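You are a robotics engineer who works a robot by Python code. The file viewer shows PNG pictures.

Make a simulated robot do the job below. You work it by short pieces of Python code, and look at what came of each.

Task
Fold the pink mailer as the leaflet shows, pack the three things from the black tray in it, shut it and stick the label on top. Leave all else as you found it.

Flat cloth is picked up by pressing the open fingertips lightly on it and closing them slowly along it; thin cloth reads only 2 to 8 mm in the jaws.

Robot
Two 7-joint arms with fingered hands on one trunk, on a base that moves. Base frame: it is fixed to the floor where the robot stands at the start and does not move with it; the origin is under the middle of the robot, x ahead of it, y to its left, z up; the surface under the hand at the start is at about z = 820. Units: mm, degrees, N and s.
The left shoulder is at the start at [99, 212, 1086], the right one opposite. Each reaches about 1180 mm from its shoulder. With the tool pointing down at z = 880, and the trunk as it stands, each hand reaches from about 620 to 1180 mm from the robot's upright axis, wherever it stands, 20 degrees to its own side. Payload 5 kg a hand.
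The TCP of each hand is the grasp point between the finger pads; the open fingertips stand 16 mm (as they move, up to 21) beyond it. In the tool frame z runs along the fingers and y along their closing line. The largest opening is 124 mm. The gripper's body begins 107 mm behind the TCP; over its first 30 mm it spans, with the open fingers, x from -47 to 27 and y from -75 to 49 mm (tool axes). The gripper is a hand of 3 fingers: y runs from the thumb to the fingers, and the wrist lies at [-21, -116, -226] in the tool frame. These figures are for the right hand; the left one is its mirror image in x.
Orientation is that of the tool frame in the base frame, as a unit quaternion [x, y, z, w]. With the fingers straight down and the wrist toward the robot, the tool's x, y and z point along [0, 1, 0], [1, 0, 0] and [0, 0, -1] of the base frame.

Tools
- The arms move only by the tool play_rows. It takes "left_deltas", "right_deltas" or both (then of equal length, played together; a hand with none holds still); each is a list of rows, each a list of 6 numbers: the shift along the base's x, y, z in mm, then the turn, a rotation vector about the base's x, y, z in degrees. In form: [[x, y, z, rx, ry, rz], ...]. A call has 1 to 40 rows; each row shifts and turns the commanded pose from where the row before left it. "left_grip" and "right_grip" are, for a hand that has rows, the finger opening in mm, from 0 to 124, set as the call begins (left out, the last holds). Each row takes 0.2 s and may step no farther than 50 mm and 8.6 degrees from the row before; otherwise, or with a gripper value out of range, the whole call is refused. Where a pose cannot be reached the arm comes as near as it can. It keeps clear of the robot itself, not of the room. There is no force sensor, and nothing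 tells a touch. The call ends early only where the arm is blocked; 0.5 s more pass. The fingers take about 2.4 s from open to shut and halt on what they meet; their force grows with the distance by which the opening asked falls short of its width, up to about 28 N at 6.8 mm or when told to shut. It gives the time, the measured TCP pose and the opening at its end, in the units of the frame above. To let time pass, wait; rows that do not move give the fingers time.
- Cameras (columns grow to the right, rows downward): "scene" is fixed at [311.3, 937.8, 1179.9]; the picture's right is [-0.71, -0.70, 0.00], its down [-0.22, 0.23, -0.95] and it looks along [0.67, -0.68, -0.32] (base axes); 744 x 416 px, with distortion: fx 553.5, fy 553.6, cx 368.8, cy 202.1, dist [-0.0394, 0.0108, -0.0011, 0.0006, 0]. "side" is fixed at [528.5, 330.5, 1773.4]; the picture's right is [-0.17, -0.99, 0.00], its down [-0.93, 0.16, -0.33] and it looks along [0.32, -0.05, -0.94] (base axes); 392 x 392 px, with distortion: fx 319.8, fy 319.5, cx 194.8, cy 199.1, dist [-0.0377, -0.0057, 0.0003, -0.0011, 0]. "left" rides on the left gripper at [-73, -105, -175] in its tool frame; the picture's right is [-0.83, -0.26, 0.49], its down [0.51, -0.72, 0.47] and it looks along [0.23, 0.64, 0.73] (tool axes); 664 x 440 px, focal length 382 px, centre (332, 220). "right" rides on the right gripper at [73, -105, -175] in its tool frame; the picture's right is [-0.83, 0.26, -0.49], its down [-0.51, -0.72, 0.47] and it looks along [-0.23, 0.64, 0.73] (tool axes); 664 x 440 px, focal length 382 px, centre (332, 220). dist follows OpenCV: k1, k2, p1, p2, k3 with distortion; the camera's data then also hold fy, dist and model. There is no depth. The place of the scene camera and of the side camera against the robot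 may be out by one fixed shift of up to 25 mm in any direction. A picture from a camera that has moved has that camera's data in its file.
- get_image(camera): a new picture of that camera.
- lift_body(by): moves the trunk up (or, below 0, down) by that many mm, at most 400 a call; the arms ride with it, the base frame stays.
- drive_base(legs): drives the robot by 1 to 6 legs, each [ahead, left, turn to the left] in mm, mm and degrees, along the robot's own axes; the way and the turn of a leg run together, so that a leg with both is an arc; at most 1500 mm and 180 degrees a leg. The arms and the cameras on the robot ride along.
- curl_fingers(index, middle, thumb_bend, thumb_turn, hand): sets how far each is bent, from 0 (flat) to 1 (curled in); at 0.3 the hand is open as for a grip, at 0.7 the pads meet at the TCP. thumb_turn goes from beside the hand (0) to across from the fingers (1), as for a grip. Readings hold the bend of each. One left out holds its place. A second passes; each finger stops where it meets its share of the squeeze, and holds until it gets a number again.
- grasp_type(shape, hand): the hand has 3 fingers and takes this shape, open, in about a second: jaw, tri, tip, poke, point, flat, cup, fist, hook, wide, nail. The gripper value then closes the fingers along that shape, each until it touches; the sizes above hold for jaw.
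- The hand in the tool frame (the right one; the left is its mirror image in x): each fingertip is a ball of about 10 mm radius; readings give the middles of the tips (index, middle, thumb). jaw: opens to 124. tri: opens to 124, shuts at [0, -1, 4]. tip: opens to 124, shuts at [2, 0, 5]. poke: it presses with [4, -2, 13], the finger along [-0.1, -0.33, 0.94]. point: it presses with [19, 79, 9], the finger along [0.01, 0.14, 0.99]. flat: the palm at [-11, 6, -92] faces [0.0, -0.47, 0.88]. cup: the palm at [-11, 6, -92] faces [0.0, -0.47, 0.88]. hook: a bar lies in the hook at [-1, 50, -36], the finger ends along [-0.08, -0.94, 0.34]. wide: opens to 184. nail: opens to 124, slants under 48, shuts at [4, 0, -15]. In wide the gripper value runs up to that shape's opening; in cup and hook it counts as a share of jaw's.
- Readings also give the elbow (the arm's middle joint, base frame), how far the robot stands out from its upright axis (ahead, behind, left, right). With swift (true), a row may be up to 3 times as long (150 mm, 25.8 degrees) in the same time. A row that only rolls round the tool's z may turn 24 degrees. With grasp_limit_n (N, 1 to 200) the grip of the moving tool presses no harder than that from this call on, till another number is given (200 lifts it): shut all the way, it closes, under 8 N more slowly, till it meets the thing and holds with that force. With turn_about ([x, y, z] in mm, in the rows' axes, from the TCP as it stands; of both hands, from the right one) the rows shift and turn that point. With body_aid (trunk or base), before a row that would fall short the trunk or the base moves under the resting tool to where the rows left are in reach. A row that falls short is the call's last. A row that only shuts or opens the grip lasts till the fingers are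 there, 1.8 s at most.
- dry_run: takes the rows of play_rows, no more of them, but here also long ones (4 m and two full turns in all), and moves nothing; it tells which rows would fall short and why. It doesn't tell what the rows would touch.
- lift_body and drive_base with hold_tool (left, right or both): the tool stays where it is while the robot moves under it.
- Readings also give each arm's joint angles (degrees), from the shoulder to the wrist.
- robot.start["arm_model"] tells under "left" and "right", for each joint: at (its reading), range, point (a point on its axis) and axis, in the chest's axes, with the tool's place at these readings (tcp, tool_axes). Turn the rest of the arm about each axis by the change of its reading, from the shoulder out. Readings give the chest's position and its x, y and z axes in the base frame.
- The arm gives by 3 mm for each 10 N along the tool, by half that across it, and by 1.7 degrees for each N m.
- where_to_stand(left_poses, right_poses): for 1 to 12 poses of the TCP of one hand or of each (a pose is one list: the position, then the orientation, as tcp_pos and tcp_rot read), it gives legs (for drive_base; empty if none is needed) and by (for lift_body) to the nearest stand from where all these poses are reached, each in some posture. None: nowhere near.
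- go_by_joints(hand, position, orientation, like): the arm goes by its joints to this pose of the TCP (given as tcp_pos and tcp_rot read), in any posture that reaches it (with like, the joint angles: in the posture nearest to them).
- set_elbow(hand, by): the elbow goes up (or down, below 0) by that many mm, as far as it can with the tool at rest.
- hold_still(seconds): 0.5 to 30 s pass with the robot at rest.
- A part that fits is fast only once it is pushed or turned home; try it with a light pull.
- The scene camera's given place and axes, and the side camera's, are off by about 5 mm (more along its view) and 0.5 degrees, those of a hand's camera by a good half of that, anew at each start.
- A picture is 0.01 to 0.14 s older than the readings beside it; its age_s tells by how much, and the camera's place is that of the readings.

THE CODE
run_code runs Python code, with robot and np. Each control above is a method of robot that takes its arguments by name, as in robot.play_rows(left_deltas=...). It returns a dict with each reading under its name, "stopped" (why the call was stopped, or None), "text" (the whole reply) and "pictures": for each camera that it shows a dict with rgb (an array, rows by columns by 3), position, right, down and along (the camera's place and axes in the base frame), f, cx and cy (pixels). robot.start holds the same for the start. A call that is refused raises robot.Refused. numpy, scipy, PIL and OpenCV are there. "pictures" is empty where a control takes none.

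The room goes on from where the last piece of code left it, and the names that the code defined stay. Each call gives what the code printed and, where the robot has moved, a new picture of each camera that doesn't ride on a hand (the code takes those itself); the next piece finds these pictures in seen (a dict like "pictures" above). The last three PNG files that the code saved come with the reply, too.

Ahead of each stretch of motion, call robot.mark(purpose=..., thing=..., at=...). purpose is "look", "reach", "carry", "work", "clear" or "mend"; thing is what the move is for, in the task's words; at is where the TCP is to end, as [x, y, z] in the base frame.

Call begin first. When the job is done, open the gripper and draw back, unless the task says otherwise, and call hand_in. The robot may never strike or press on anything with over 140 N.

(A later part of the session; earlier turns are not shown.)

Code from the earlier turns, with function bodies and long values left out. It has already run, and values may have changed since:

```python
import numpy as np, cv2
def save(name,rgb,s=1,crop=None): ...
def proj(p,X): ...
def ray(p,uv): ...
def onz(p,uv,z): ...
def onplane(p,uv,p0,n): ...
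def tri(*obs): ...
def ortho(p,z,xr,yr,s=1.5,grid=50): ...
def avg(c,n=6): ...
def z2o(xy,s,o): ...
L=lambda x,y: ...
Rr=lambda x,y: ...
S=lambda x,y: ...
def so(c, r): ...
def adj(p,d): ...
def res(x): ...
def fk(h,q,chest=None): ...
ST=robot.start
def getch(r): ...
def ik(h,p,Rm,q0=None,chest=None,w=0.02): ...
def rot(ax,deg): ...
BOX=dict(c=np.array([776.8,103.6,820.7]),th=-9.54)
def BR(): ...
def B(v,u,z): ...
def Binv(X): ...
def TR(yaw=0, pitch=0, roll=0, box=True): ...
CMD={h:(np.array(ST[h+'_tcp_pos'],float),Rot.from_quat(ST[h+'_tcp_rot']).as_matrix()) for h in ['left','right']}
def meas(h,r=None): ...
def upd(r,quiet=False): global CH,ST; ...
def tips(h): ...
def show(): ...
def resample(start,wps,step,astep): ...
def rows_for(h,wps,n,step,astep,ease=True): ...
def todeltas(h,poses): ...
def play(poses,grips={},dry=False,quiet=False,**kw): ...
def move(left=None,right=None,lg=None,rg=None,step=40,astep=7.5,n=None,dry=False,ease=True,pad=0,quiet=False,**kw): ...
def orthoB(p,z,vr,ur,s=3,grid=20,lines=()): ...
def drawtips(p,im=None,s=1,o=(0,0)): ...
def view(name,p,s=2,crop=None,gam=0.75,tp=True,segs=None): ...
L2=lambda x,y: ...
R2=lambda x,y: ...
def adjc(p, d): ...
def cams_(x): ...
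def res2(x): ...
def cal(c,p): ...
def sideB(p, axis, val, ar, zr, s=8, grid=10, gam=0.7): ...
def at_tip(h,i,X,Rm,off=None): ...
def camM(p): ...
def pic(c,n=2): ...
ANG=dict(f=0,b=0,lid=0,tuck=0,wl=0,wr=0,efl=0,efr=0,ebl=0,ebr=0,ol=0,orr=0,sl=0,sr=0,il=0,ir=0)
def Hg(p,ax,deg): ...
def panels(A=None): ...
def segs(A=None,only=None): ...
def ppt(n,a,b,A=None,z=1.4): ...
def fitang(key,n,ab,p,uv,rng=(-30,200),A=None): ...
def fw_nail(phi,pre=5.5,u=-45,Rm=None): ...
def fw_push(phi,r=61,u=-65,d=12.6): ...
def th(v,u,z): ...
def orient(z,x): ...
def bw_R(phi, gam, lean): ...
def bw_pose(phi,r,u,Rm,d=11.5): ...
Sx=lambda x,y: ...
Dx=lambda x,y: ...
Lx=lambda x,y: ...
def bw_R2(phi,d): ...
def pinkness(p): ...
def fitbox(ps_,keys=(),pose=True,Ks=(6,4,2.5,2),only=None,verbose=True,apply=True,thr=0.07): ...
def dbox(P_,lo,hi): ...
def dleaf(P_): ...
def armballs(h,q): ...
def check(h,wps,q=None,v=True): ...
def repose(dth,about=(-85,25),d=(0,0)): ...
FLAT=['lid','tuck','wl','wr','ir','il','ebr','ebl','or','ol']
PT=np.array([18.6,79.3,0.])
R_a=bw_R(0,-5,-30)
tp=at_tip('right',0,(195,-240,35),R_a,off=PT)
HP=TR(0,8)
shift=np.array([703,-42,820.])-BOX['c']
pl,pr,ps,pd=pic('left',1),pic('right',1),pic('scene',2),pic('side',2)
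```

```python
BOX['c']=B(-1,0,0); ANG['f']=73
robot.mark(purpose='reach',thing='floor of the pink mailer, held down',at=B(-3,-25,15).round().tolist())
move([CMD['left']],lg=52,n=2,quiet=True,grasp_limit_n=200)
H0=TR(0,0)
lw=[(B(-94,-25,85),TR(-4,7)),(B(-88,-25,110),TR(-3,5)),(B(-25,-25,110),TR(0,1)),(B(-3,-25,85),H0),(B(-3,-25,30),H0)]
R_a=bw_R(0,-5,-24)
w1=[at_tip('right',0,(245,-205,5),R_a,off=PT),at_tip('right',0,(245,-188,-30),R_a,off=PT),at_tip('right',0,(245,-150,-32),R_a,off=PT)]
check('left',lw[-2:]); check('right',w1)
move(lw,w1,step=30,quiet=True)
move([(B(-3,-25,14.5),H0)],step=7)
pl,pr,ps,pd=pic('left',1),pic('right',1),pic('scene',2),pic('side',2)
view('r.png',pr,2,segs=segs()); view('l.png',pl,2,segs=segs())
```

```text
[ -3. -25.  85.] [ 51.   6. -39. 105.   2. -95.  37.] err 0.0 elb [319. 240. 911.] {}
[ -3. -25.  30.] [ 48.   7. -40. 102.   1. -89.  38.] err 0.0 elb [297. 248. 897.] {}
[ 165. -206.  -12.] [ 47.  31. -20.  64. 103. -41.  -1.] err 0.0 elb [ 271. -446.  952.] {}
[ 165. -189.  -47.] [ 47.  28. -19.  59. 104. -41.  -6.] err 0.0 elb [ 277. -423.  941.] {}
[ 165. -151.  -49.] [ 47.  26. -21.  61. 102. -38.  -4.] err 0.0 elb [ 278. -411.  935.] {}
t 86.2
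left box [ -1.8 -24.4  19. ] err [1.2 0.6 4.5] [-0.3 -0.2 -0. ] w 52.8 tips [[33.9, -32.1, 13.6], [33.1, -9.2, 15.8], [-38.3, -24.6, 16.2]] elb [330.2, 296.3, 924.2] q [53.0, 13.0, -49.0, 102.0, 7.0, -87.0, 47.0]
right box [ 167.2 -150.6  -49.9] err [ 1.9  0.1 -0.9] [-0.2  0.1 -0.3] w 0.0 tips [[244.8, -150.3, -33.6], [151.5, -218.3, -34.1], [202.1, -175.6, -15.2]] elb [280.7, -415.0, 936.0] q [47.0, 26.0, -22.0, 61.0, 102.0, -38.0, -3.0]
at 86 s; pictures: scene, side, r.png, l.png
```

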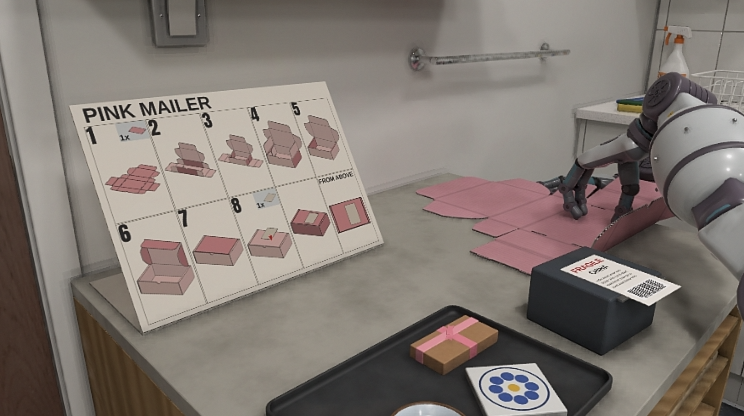

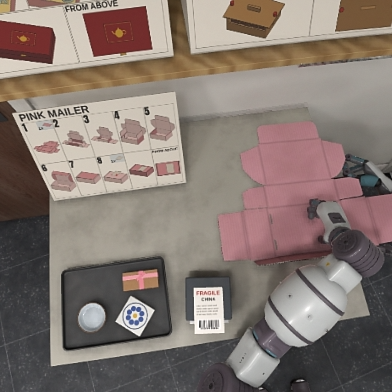

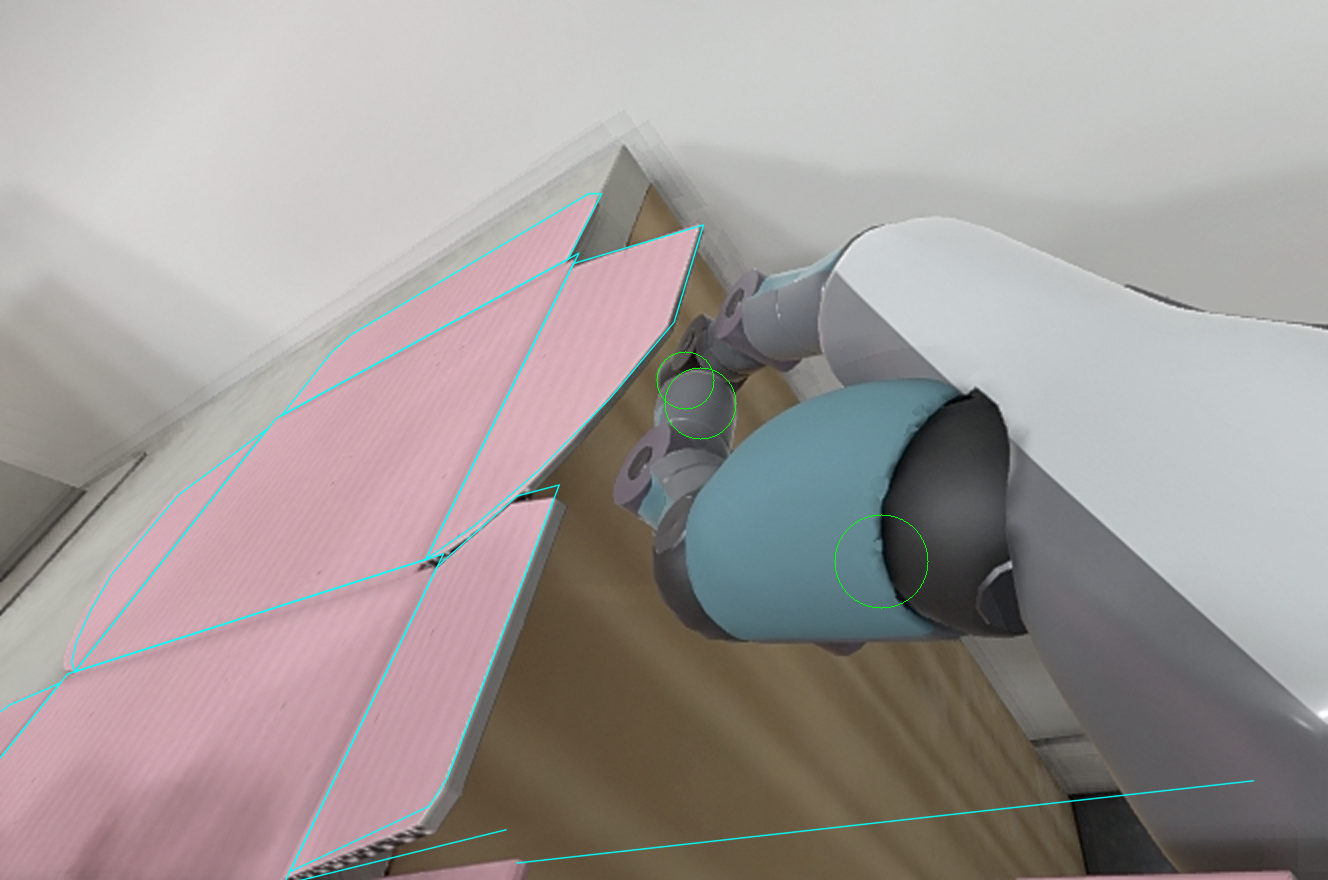

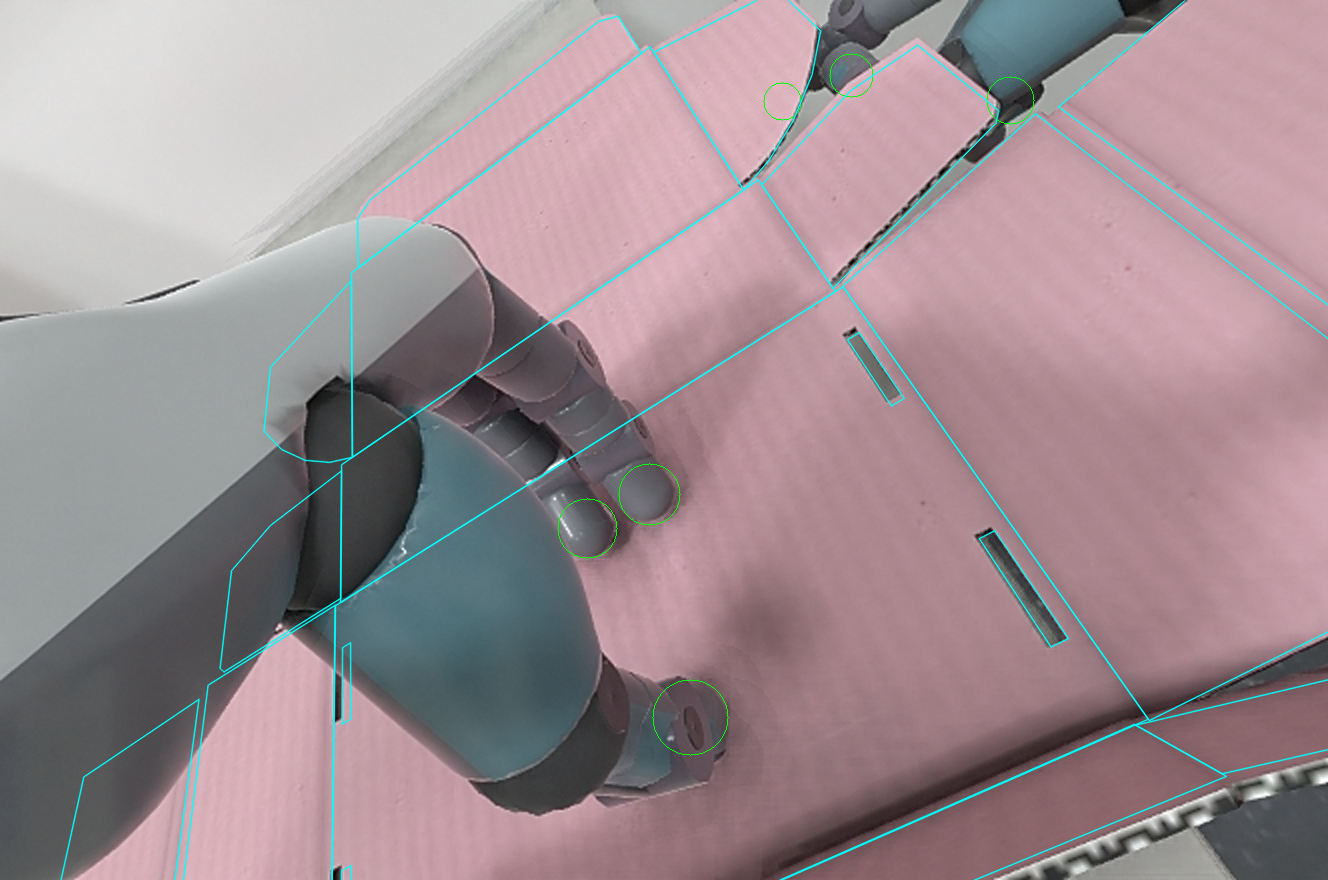

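```python
robot.mark(purpose='work',thing='lid and back wall of the pink mailer',at=bw_pose(138,58,-88,bw_R(112,55,18))[0].round().tolist())
w=[at_tip('right',0,(245,-148,5),R_a,off=PT),bw_pose(13,165,-144,bw_R(10,0,-23)),bw_pose(30,160,-140,bw_R(28,10,-18)),bw_pose(48,150,-138,bw_R(46,22,-11))]
move(None,w,step=20,astep=6)
pl,pr,ps,pd=pic('left',1),pic('right',1),pic('scene',2),pic('side',2)
ANG.update(b=48,lid=3,wr=5)
fitbox([pd,pl,pr,ps],['b','lid','wr'],only=['lid','tuck','wl','wr','ebl'],Ks=(16,10,5,3,2),pose=False)
view('r.png',pr,2,segs=segs()); view('b.png',ps,4,(380,40,744,300),segs=segs()); view('l.png',pl,2,segs=segs())
```

```text
t 89.1
left box [ -1.7 -24.6  19.1] err [1.3 0.4 4.6] [-0.3 -0.2 -0. ] w 52.6 tips [[33.1, -34.2, 14.5], [33.2, -9.4, 15.9], [-39.0, -25.0, 16.3]] elb [325.2, 296.1, 927.1] q [53.0, 13.0, -49.0, 102.0, 7.0, -87.0, 47.0]
right box [ 152.2 -172.7   41.1] err [ 2.3 -1.7  0.7] [ 0.3 -0.3 -0.4] w 119.1 tips [[187.1, -141.1, 104.5], [164.2, -242.0, 53.2], [161.4, -183.6, 92.7]] elb [391.5, -368.3, 1005.5] q [64.0, 20.0, -9.0, 30.0, 118.0, -84.0, -67.0]
fit d [-0.01 -0.01 -0.01] {'b': 37.8, 'lid': 9.4, 'wr': 20.2} n 402 med 0.81
at 89 s; pictures: scene, side, r.png, b.png, l.png
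```

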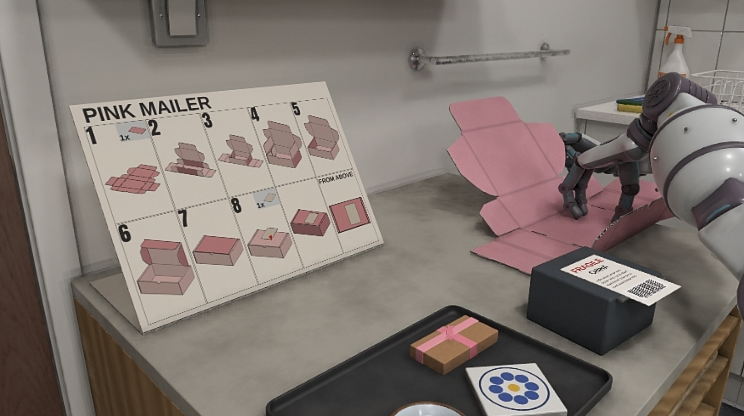

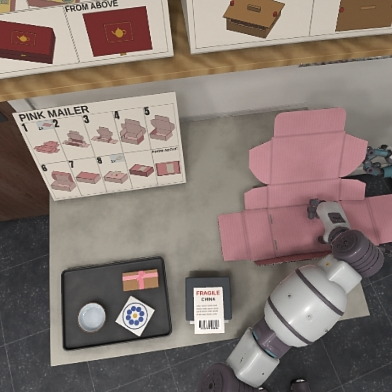

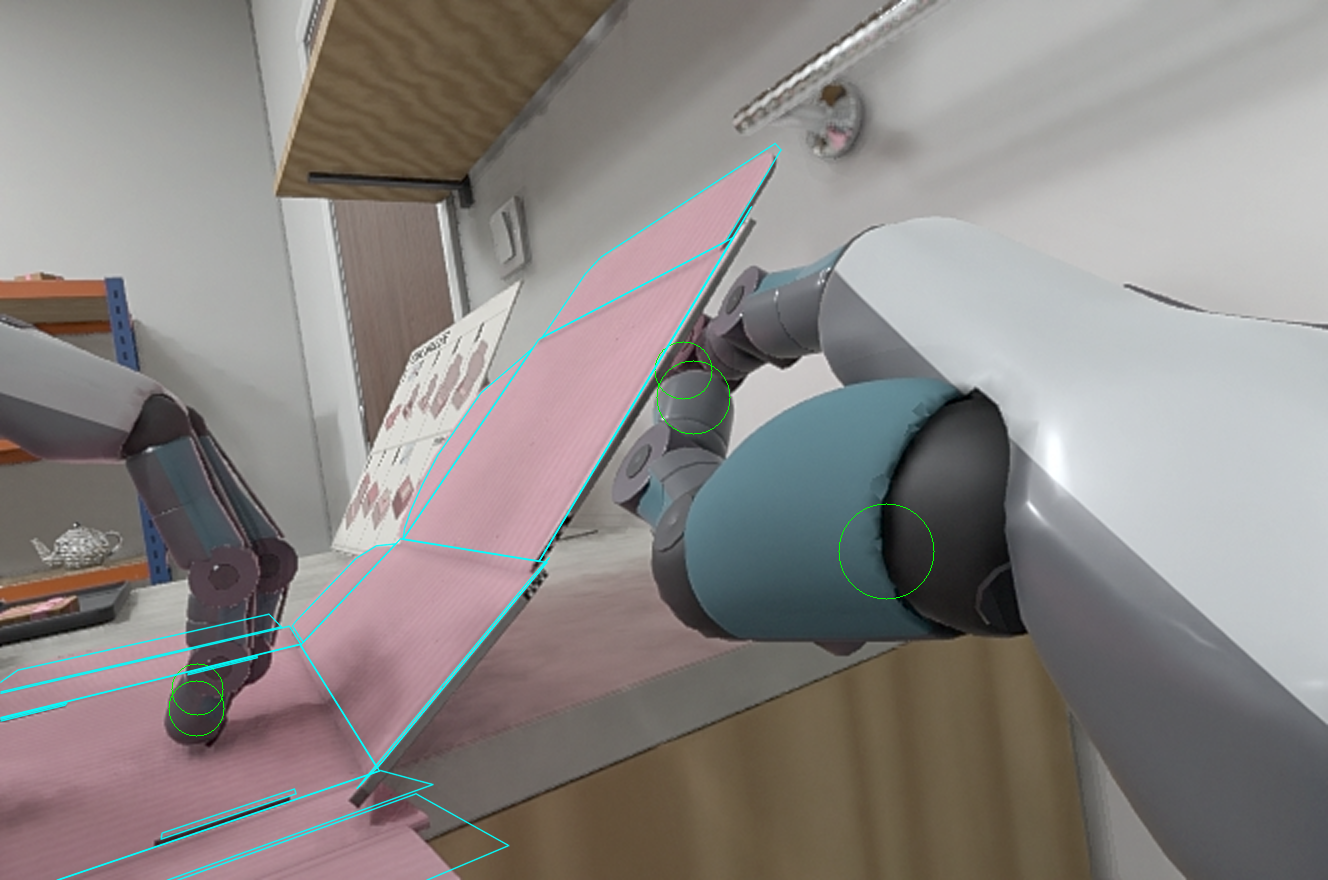

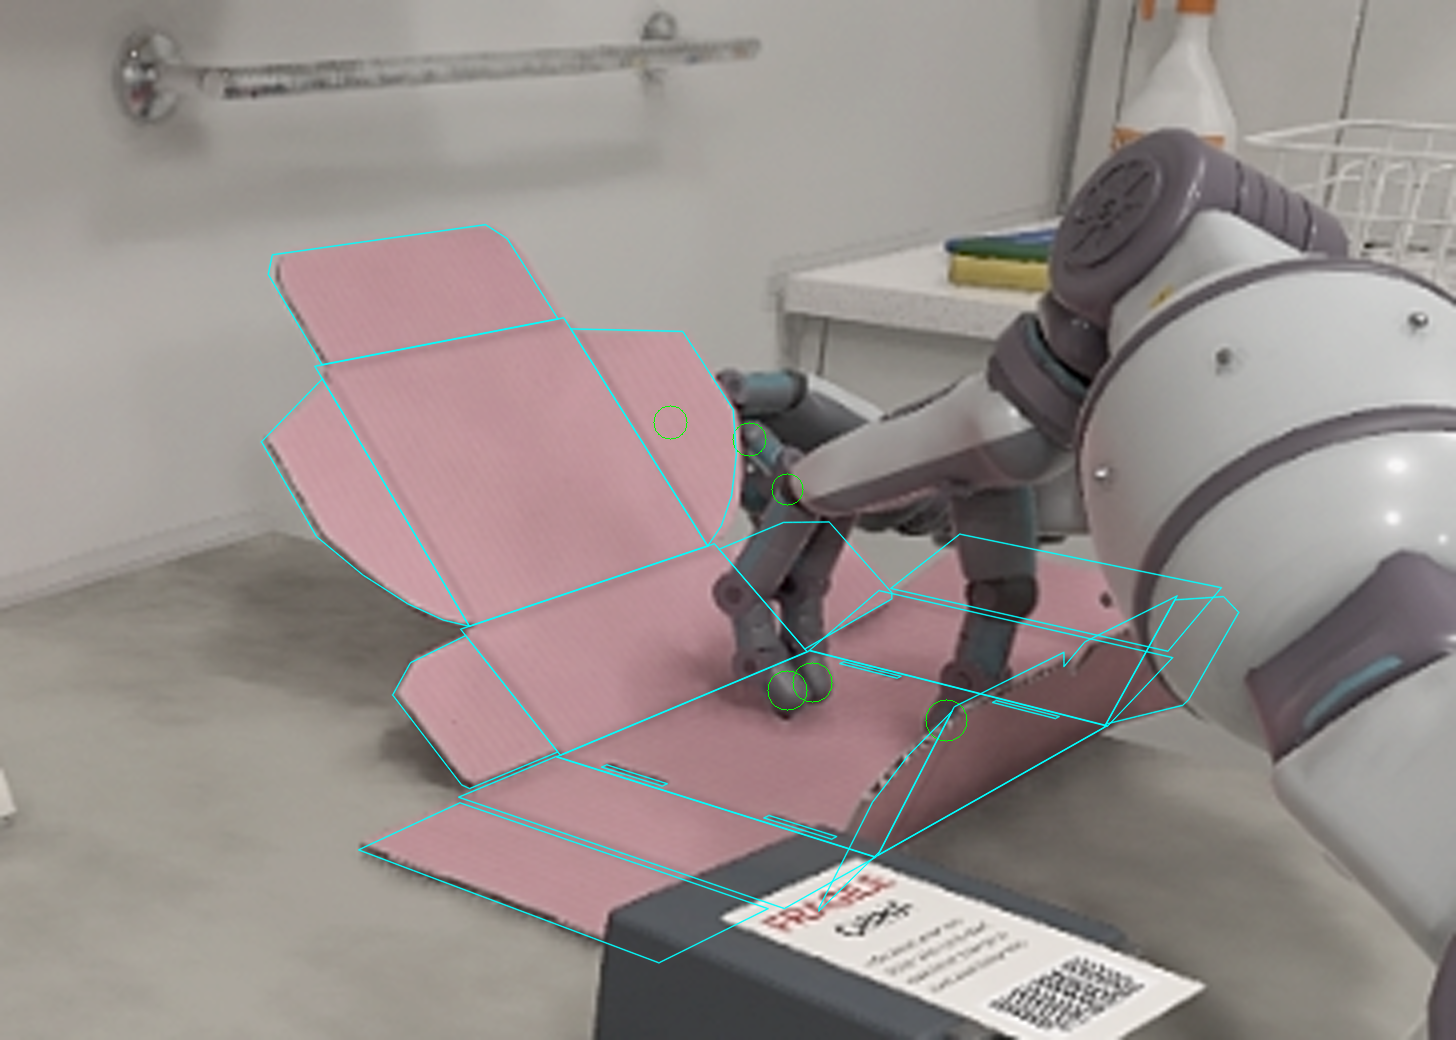

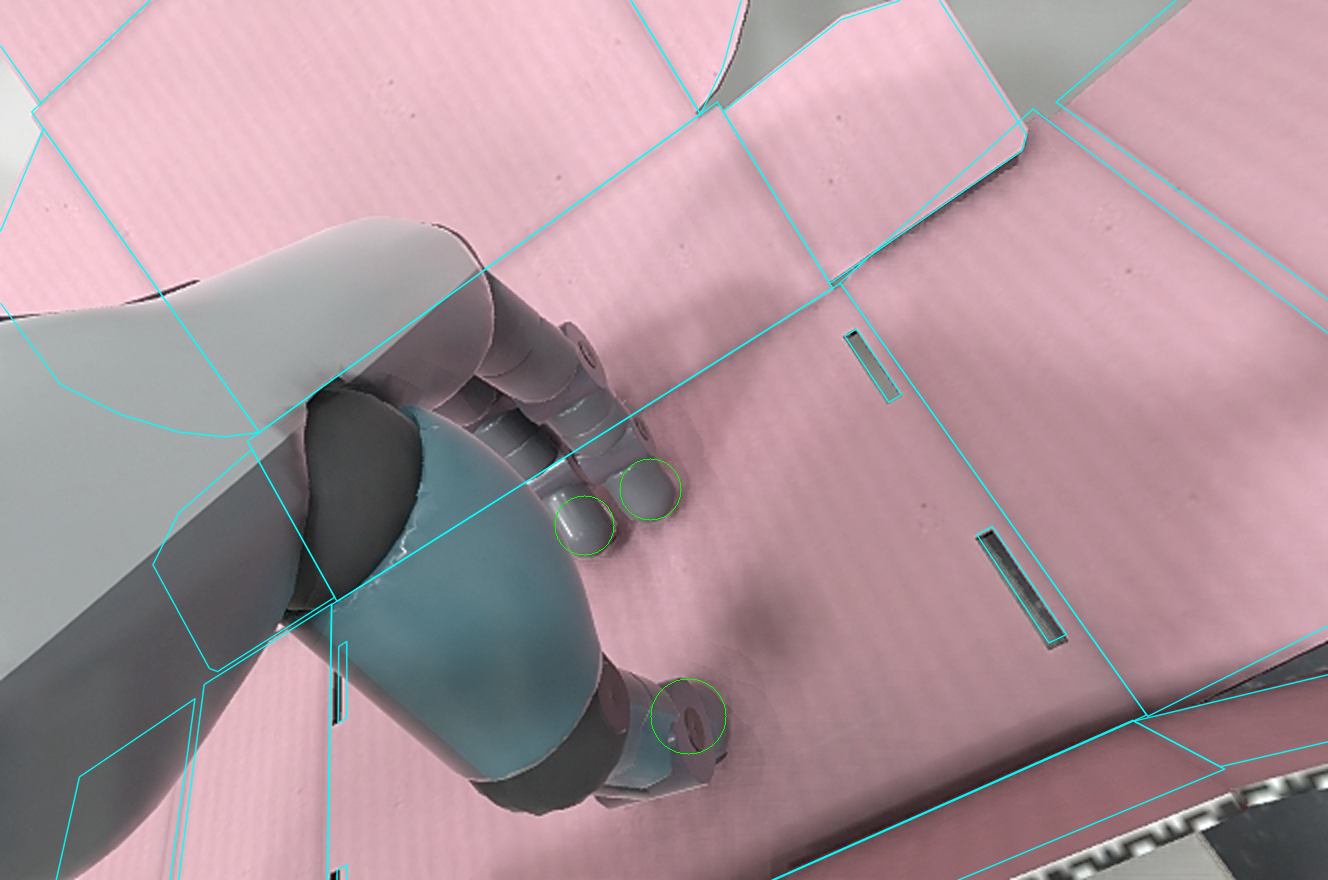

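```python
w=[bw_pose(56,118,-118,bw_R(54,30,-2)),bw_pose(66,82,-98,bw_R(64,40,7)),bw_pose(78,65,-88,bw_R(76,46,11)),bw_pose(95,63,-88,bw_R(88,50,13))]
check('right',w); r=move(None,w,step=16,astep=6,dry=True)
if 'every row is in reach' in r['text']:
    move(None,w,step=16,astep=6)
    pl,pr,ps,pd=pic('left',1),pic('right',1),pic('scene',2),pic('side',2)
    ANG.update(b=95,lid=5,wr=8,orr=0)
    fitbox([pd,pl,pr,ps],['b','lid','wr'],only=['lid','tuck','wl','wr','ebl'],Ks=(16,10,5,3,2),pose=False)
    view('r.png',pr,2,segs=segs()); view('b.png',ps,4,(380,40,744,300),segs=segs()); view('l.png',pl,2,segs=segs())
```

```text
[ 128. -158.   26.] [ 75.  17. -14.   9. 114. -97. -80.] err 7.4 elb [ 448. -342. 1072.] {}
[ 111. -147.    7.] [  77.   16.  -20.    9.  110. -102.  -85.] err 22.8 elb [ 457. -331. 1080.] {}
[ 107. -143.    2.] [  78.   15.  -22.    9.  105. -103.  -94.] err 17.2 elb [ 465. -324. 1092.] {}
[ 100. -146.   10.] [  75.   18.  -23.   21.  104. -102.  -97.] err 0.0 elb [ 445. -344. 1067.] {}
right hand would fall short: row 2, 3, 4, 5 (row 2: the arm is stretched; short by 3.0 mm and 1.0 degrees; another posture of the arm reaches the last pose; with body_aid the robot looks for a place from which the rows are in reach)
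right fingertips at the last pose, as now bent (base frame): [[782.0, -138.0, 883.0], [823.0, -246.0, 873.0], [782.0, -189.0, 882.0]]
at 89 s; pictures: scene, side
```

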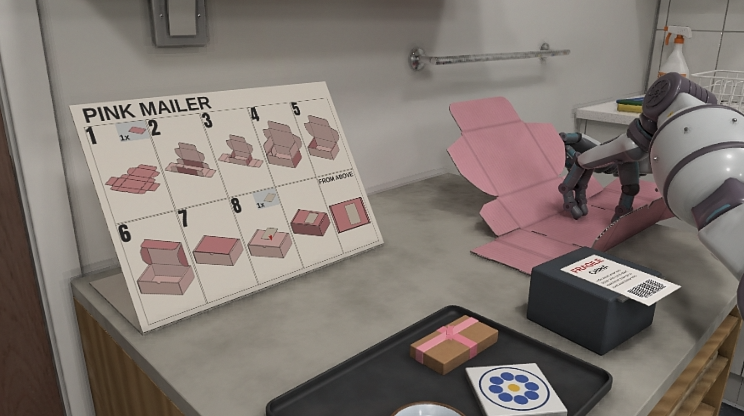

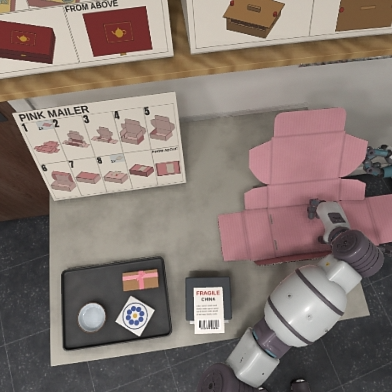

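```python
w=[bw_pose(60,128,-126,bw_R(58,33,-10)),bw_pose(74,98,-110,bw_R(72,45,-2)),bw_pose(85,70,-93,bw_R(83,52,4)),bw_pose(96,63,-88,bw_R(91,54,8))]
check('right',w); r=move(None,w,step=16,astep=6,dry=True)
if 'every row is in reach' in r['text']:
    move(None,w,step=16,astep=6)
    pl,pr,ps,pd=pic('left',1),pic('right',1),pic('scene',2),pic('side',2)
    ANG.update(b=95,lid=5,wr=8,orr=0)
    fitbox([pd,pl,pr,ps],['b','lid','wr'],only=['lid','tuck','wl','wr','ebl'],Ks=(16,10,5,3,2),pose=False)
    view('r.png',pr,2,segs=segs()); view('b.png',ps,4,(380,40,744,300),segs=segs()); view('l.png',pl,2,segs=segs())
```

```text
[ 133. -172.   42.] [ 65.  21. -13.  34. 114. -88. -75.] err 0.0 elb [ 392. -378. 1014.] {}
[ 117. -167.   34.] [ 68.  21. -18.  33. 109. -95. -84.] err 0.0 elb [ 409. -377. 1034.] {}
[ 108. -155.   18.] [ 68.  22. -21.  37. 105. -95. -89.] err 0.0 elb [ 406. -377. 1030.] {}
[ 102. -151.   17.] [ 66.  22. -22.  42. 104. -94. -91.] err 0.0 elb [ 397. -383. 1022.] {}
every row is in reach
right fingertips at the last pose, as now bent (base frame): [[781.0, -138.0, 884.0], [816.0, -248.0, 886.0], [778.0, -190.0, 886.0]]
t 91.6
left box [ -1.8 -24.6  19.4] err [1.2 0.4 4.9] [-0.4 -0.2 -0. ] w 51.8 tips [[35.4, -33.4, 14.8], [33.1, -9.4, 16.3], [-39.1, -25.5, 15.4]] elb [325.2, 296.1, 927.1] q [53.0, 13.0, -49.0, 102.0, 7.0, -87.0, 47.0]
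right box [ 105.2 -151.6   18.3] err [ 3.1 -1.   1.6] [ 0.2 -0.1 -0.1] w 119.1 tips [[85.6, -91.1, 65.2], [127.6, -198.7, 67.0], [85.3, -142.2, 67.1]] elb [401.5, -383.7, 1025.1] q [67.0, 23.0, -23.0, 41.0, 105.0, -94.0, -92.0]
fit d [-0.    0.   -0.57] {'b': 93.6, 'lid': -2.5, 'wr': 9.6} n 302 med 0.56
at 92 s; pictures: scene, side, r.png, b.png, l.png
```

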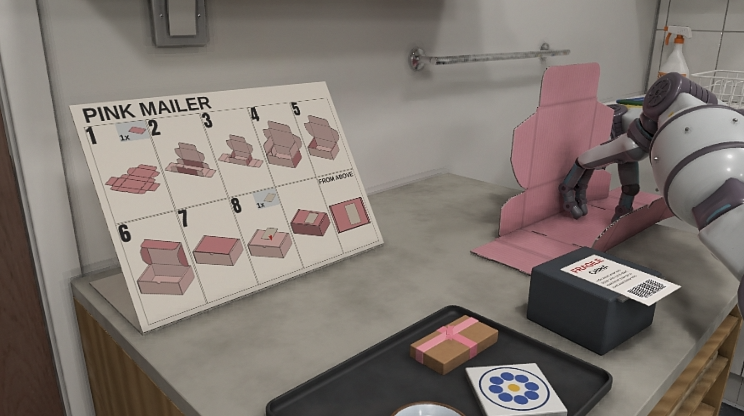

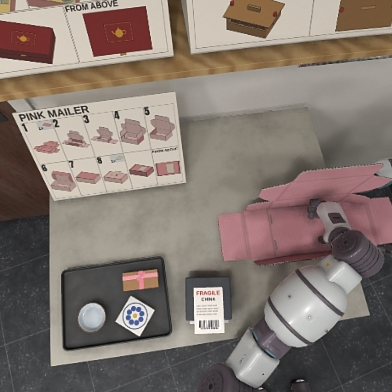

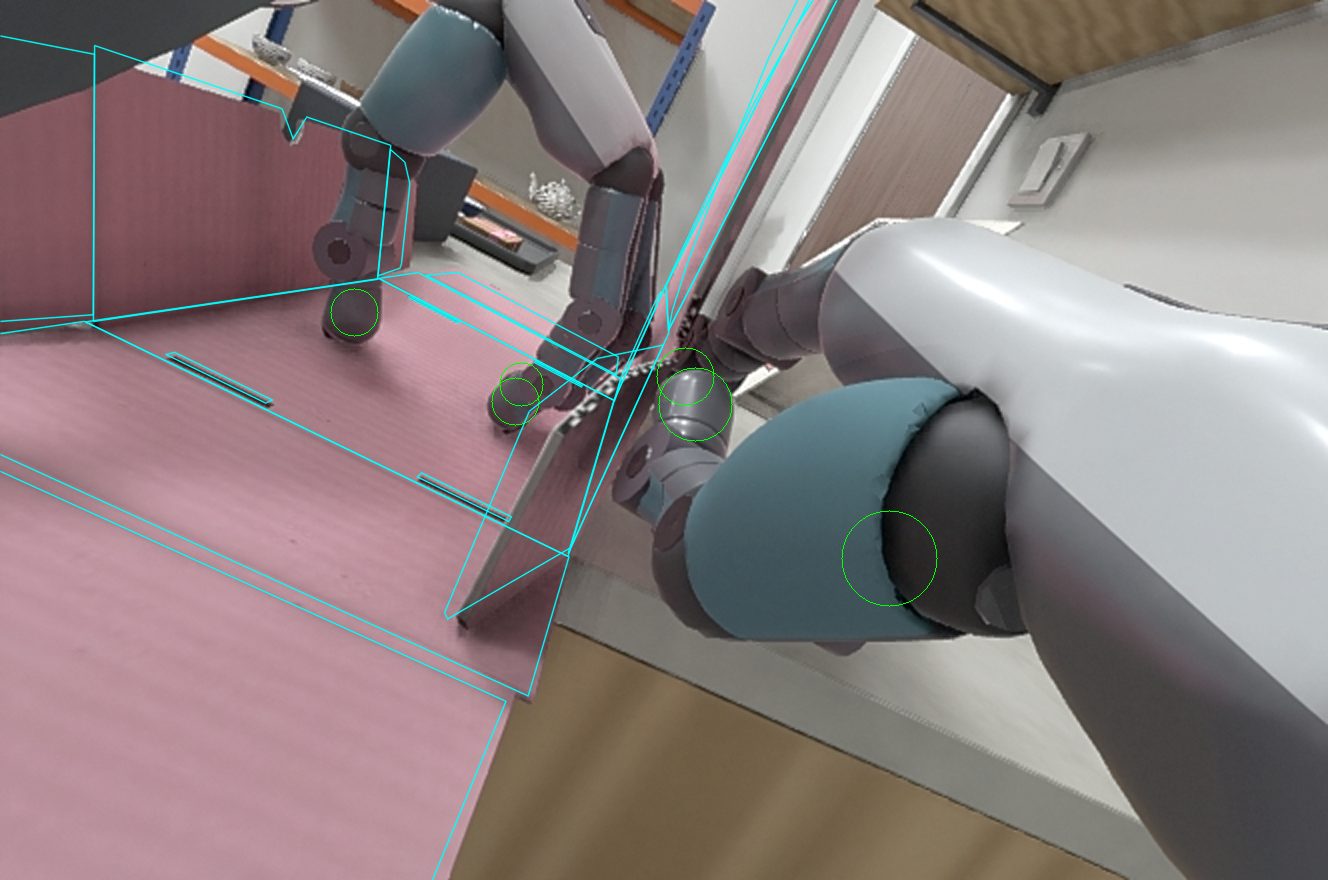

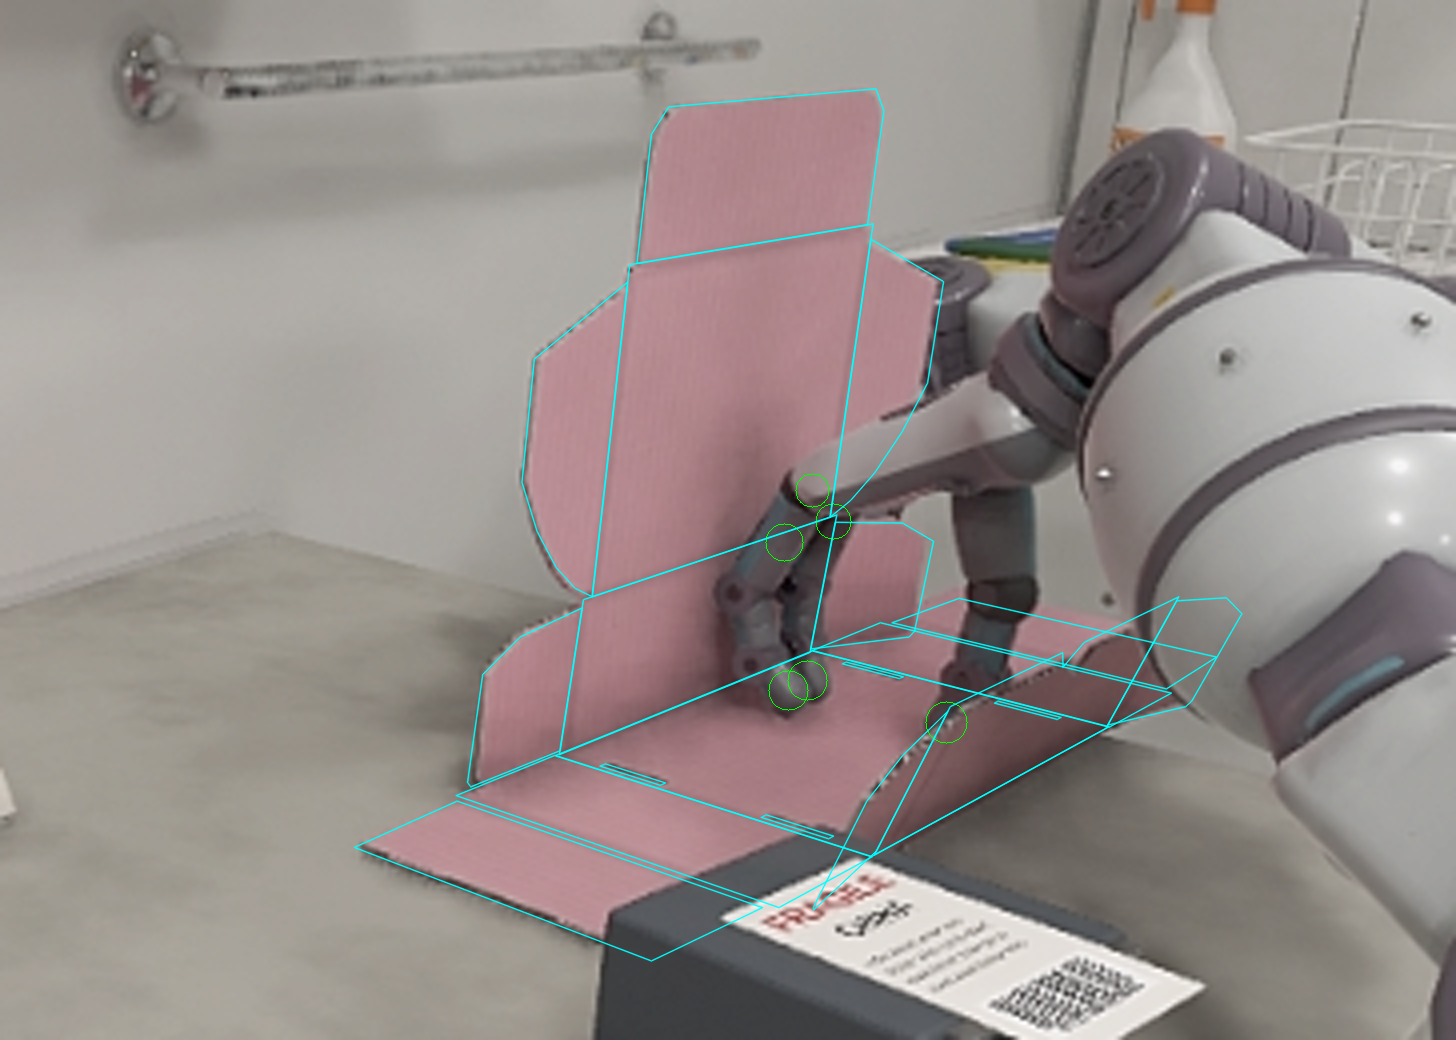

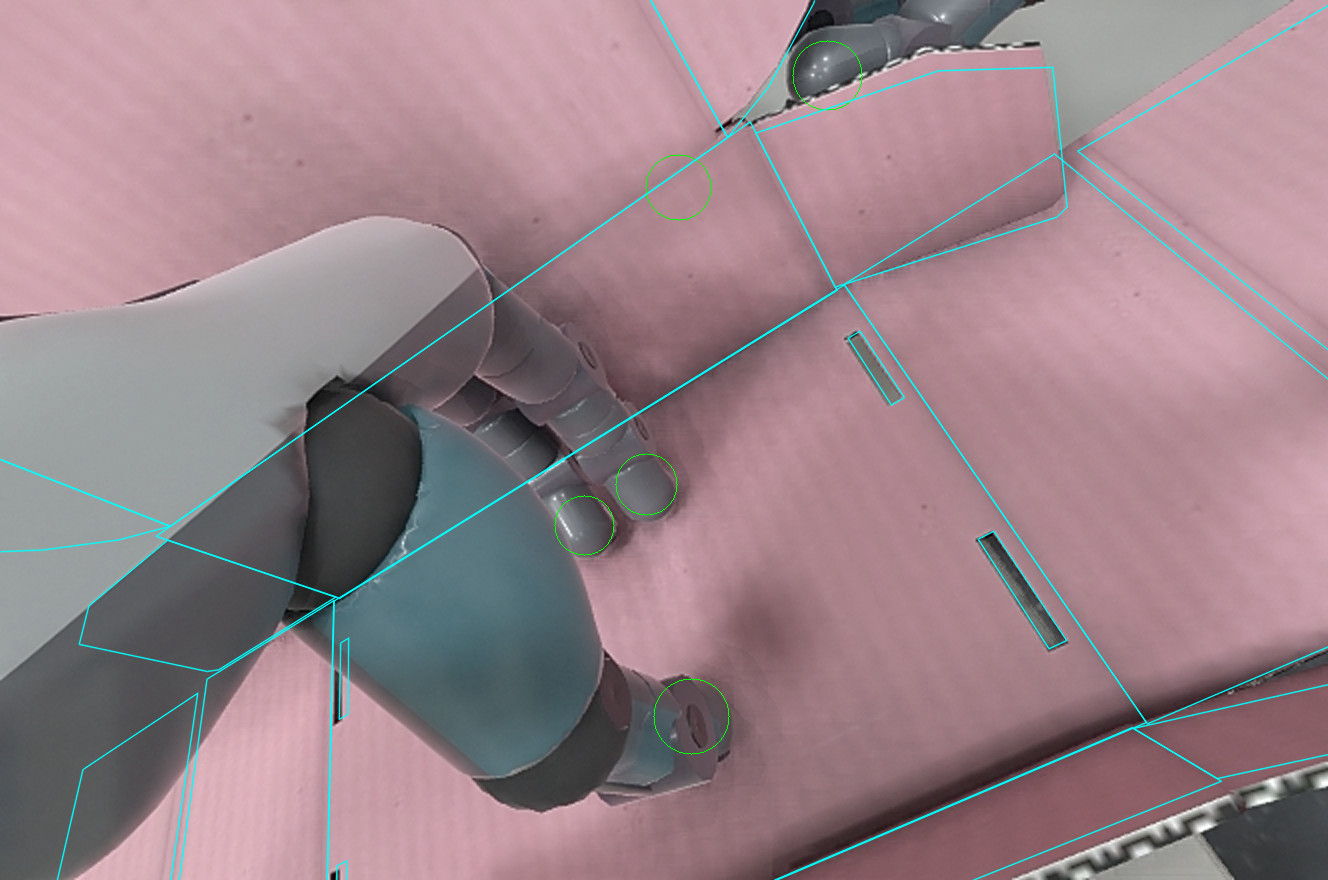

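```python
save('a.png',sideB(pr,'u',-28,(-140,110),(0,220),5,grid=20))
print(ST['left_fingertips'],Binv(pr['position']))
```

```text
[[-8.8, 37.2, 4.8], [15.2, 34.9, 3.2], [-0.9, -37.3, 3.8]] [  58.46 -342.78  101.36]
at 92 s; pictures: a.png
```

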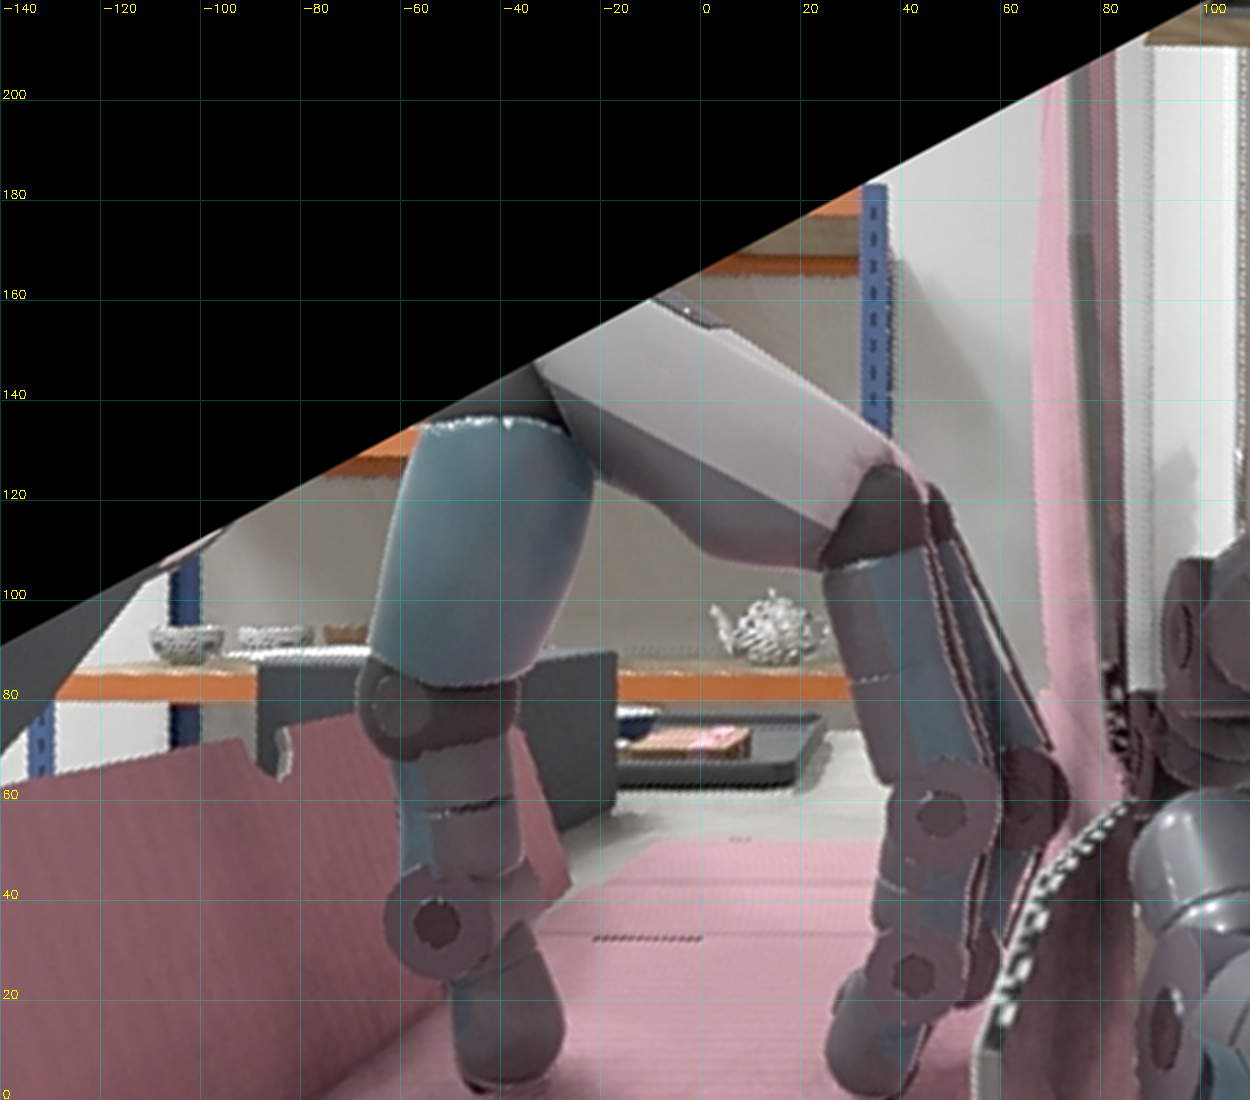

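```python
BOX['th']=-3.7
move([(B(-33,-25,14.5),H0)],lg=30,n=4,quiet=True)
move(None,[bw_pose(106,62,-88,bw_R(95,54,11)),bw_pose(117,60,-88,bw_R(99,54,13))],n=5)
pl,pr,ps,pd=pic('left',1),pic('right',1),pic('scene',2),pic('side',2)
ANG.update(b=113,lid=2,wr=9,orr=-4)
fitbox([pd,pr,ps],['b','lid'],only=['lid','tuck','wl','ebl','il'],Ks=(10,5,3,2),pose=False)
view('r.png',pr,2,segs=segs()); view('l.png',pl,2,segs=segs())
lw=[(B(-31,-22,24),H0),(B(-31,100,24),H0),(B(-31,175,26),H0),(B(-25,235,50),H0)]
check('left',lw)
```

```text
t 94.4
left box [-34.1 -25.1  19.3] err [-1.1 -0.1  4.8] [-0.3  0.2 -0. ] w 31.4 tips [[-7.0, -34.0, 15.3], [-8.8, -10.4, 13.7], [-61.1, -24.9, 16.4]] elb [311.8, 302.0, 915.1] q [51.0, 14.0, -49.0, 106.0, 6.0, -89.0, 48.0]
right box [  88.8 -148.5   13.3] err [ 2.1  1.2 -0. ] [ 0.1  0.2 -0.3] w 0.1 tips [[63.6, -87.9, 58.9], [110.2, -194.2, 63.7], [65.5, -139.8, 60.7]] elb [381.3, -389.8, 1012.4] q [64.0, 24.0, -23.0, 46.0, 105.0, -94.0, -94.0]
fit d [-0.  -0.  -1.5] {'b': 109.7, 'lid': 12.5} n 115 med 1.69
[-31. -22.  24.] [ 51.  15. -49. 106.   6. -90.  48.] err 0.0 elb [314. 305. 917.] {}
[-31. 100.  24.] [ 48.  26. -42. 111.  14. -85.  43.] err 0.0 elb [282. 399. 932.] {}
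[-31. 175.  26.] [ 46.  33. -38. 112.  20. -81.  40.] err 0.0 elb [260. 452. 949.] {}
[-25. 235.  50.] [ 47.  38. -34. 112.  26. -80.  37.] err 0.0 elb [253. 489. 972.] {}
at 94 s; pictures: scene, side, r.png, l.png
```

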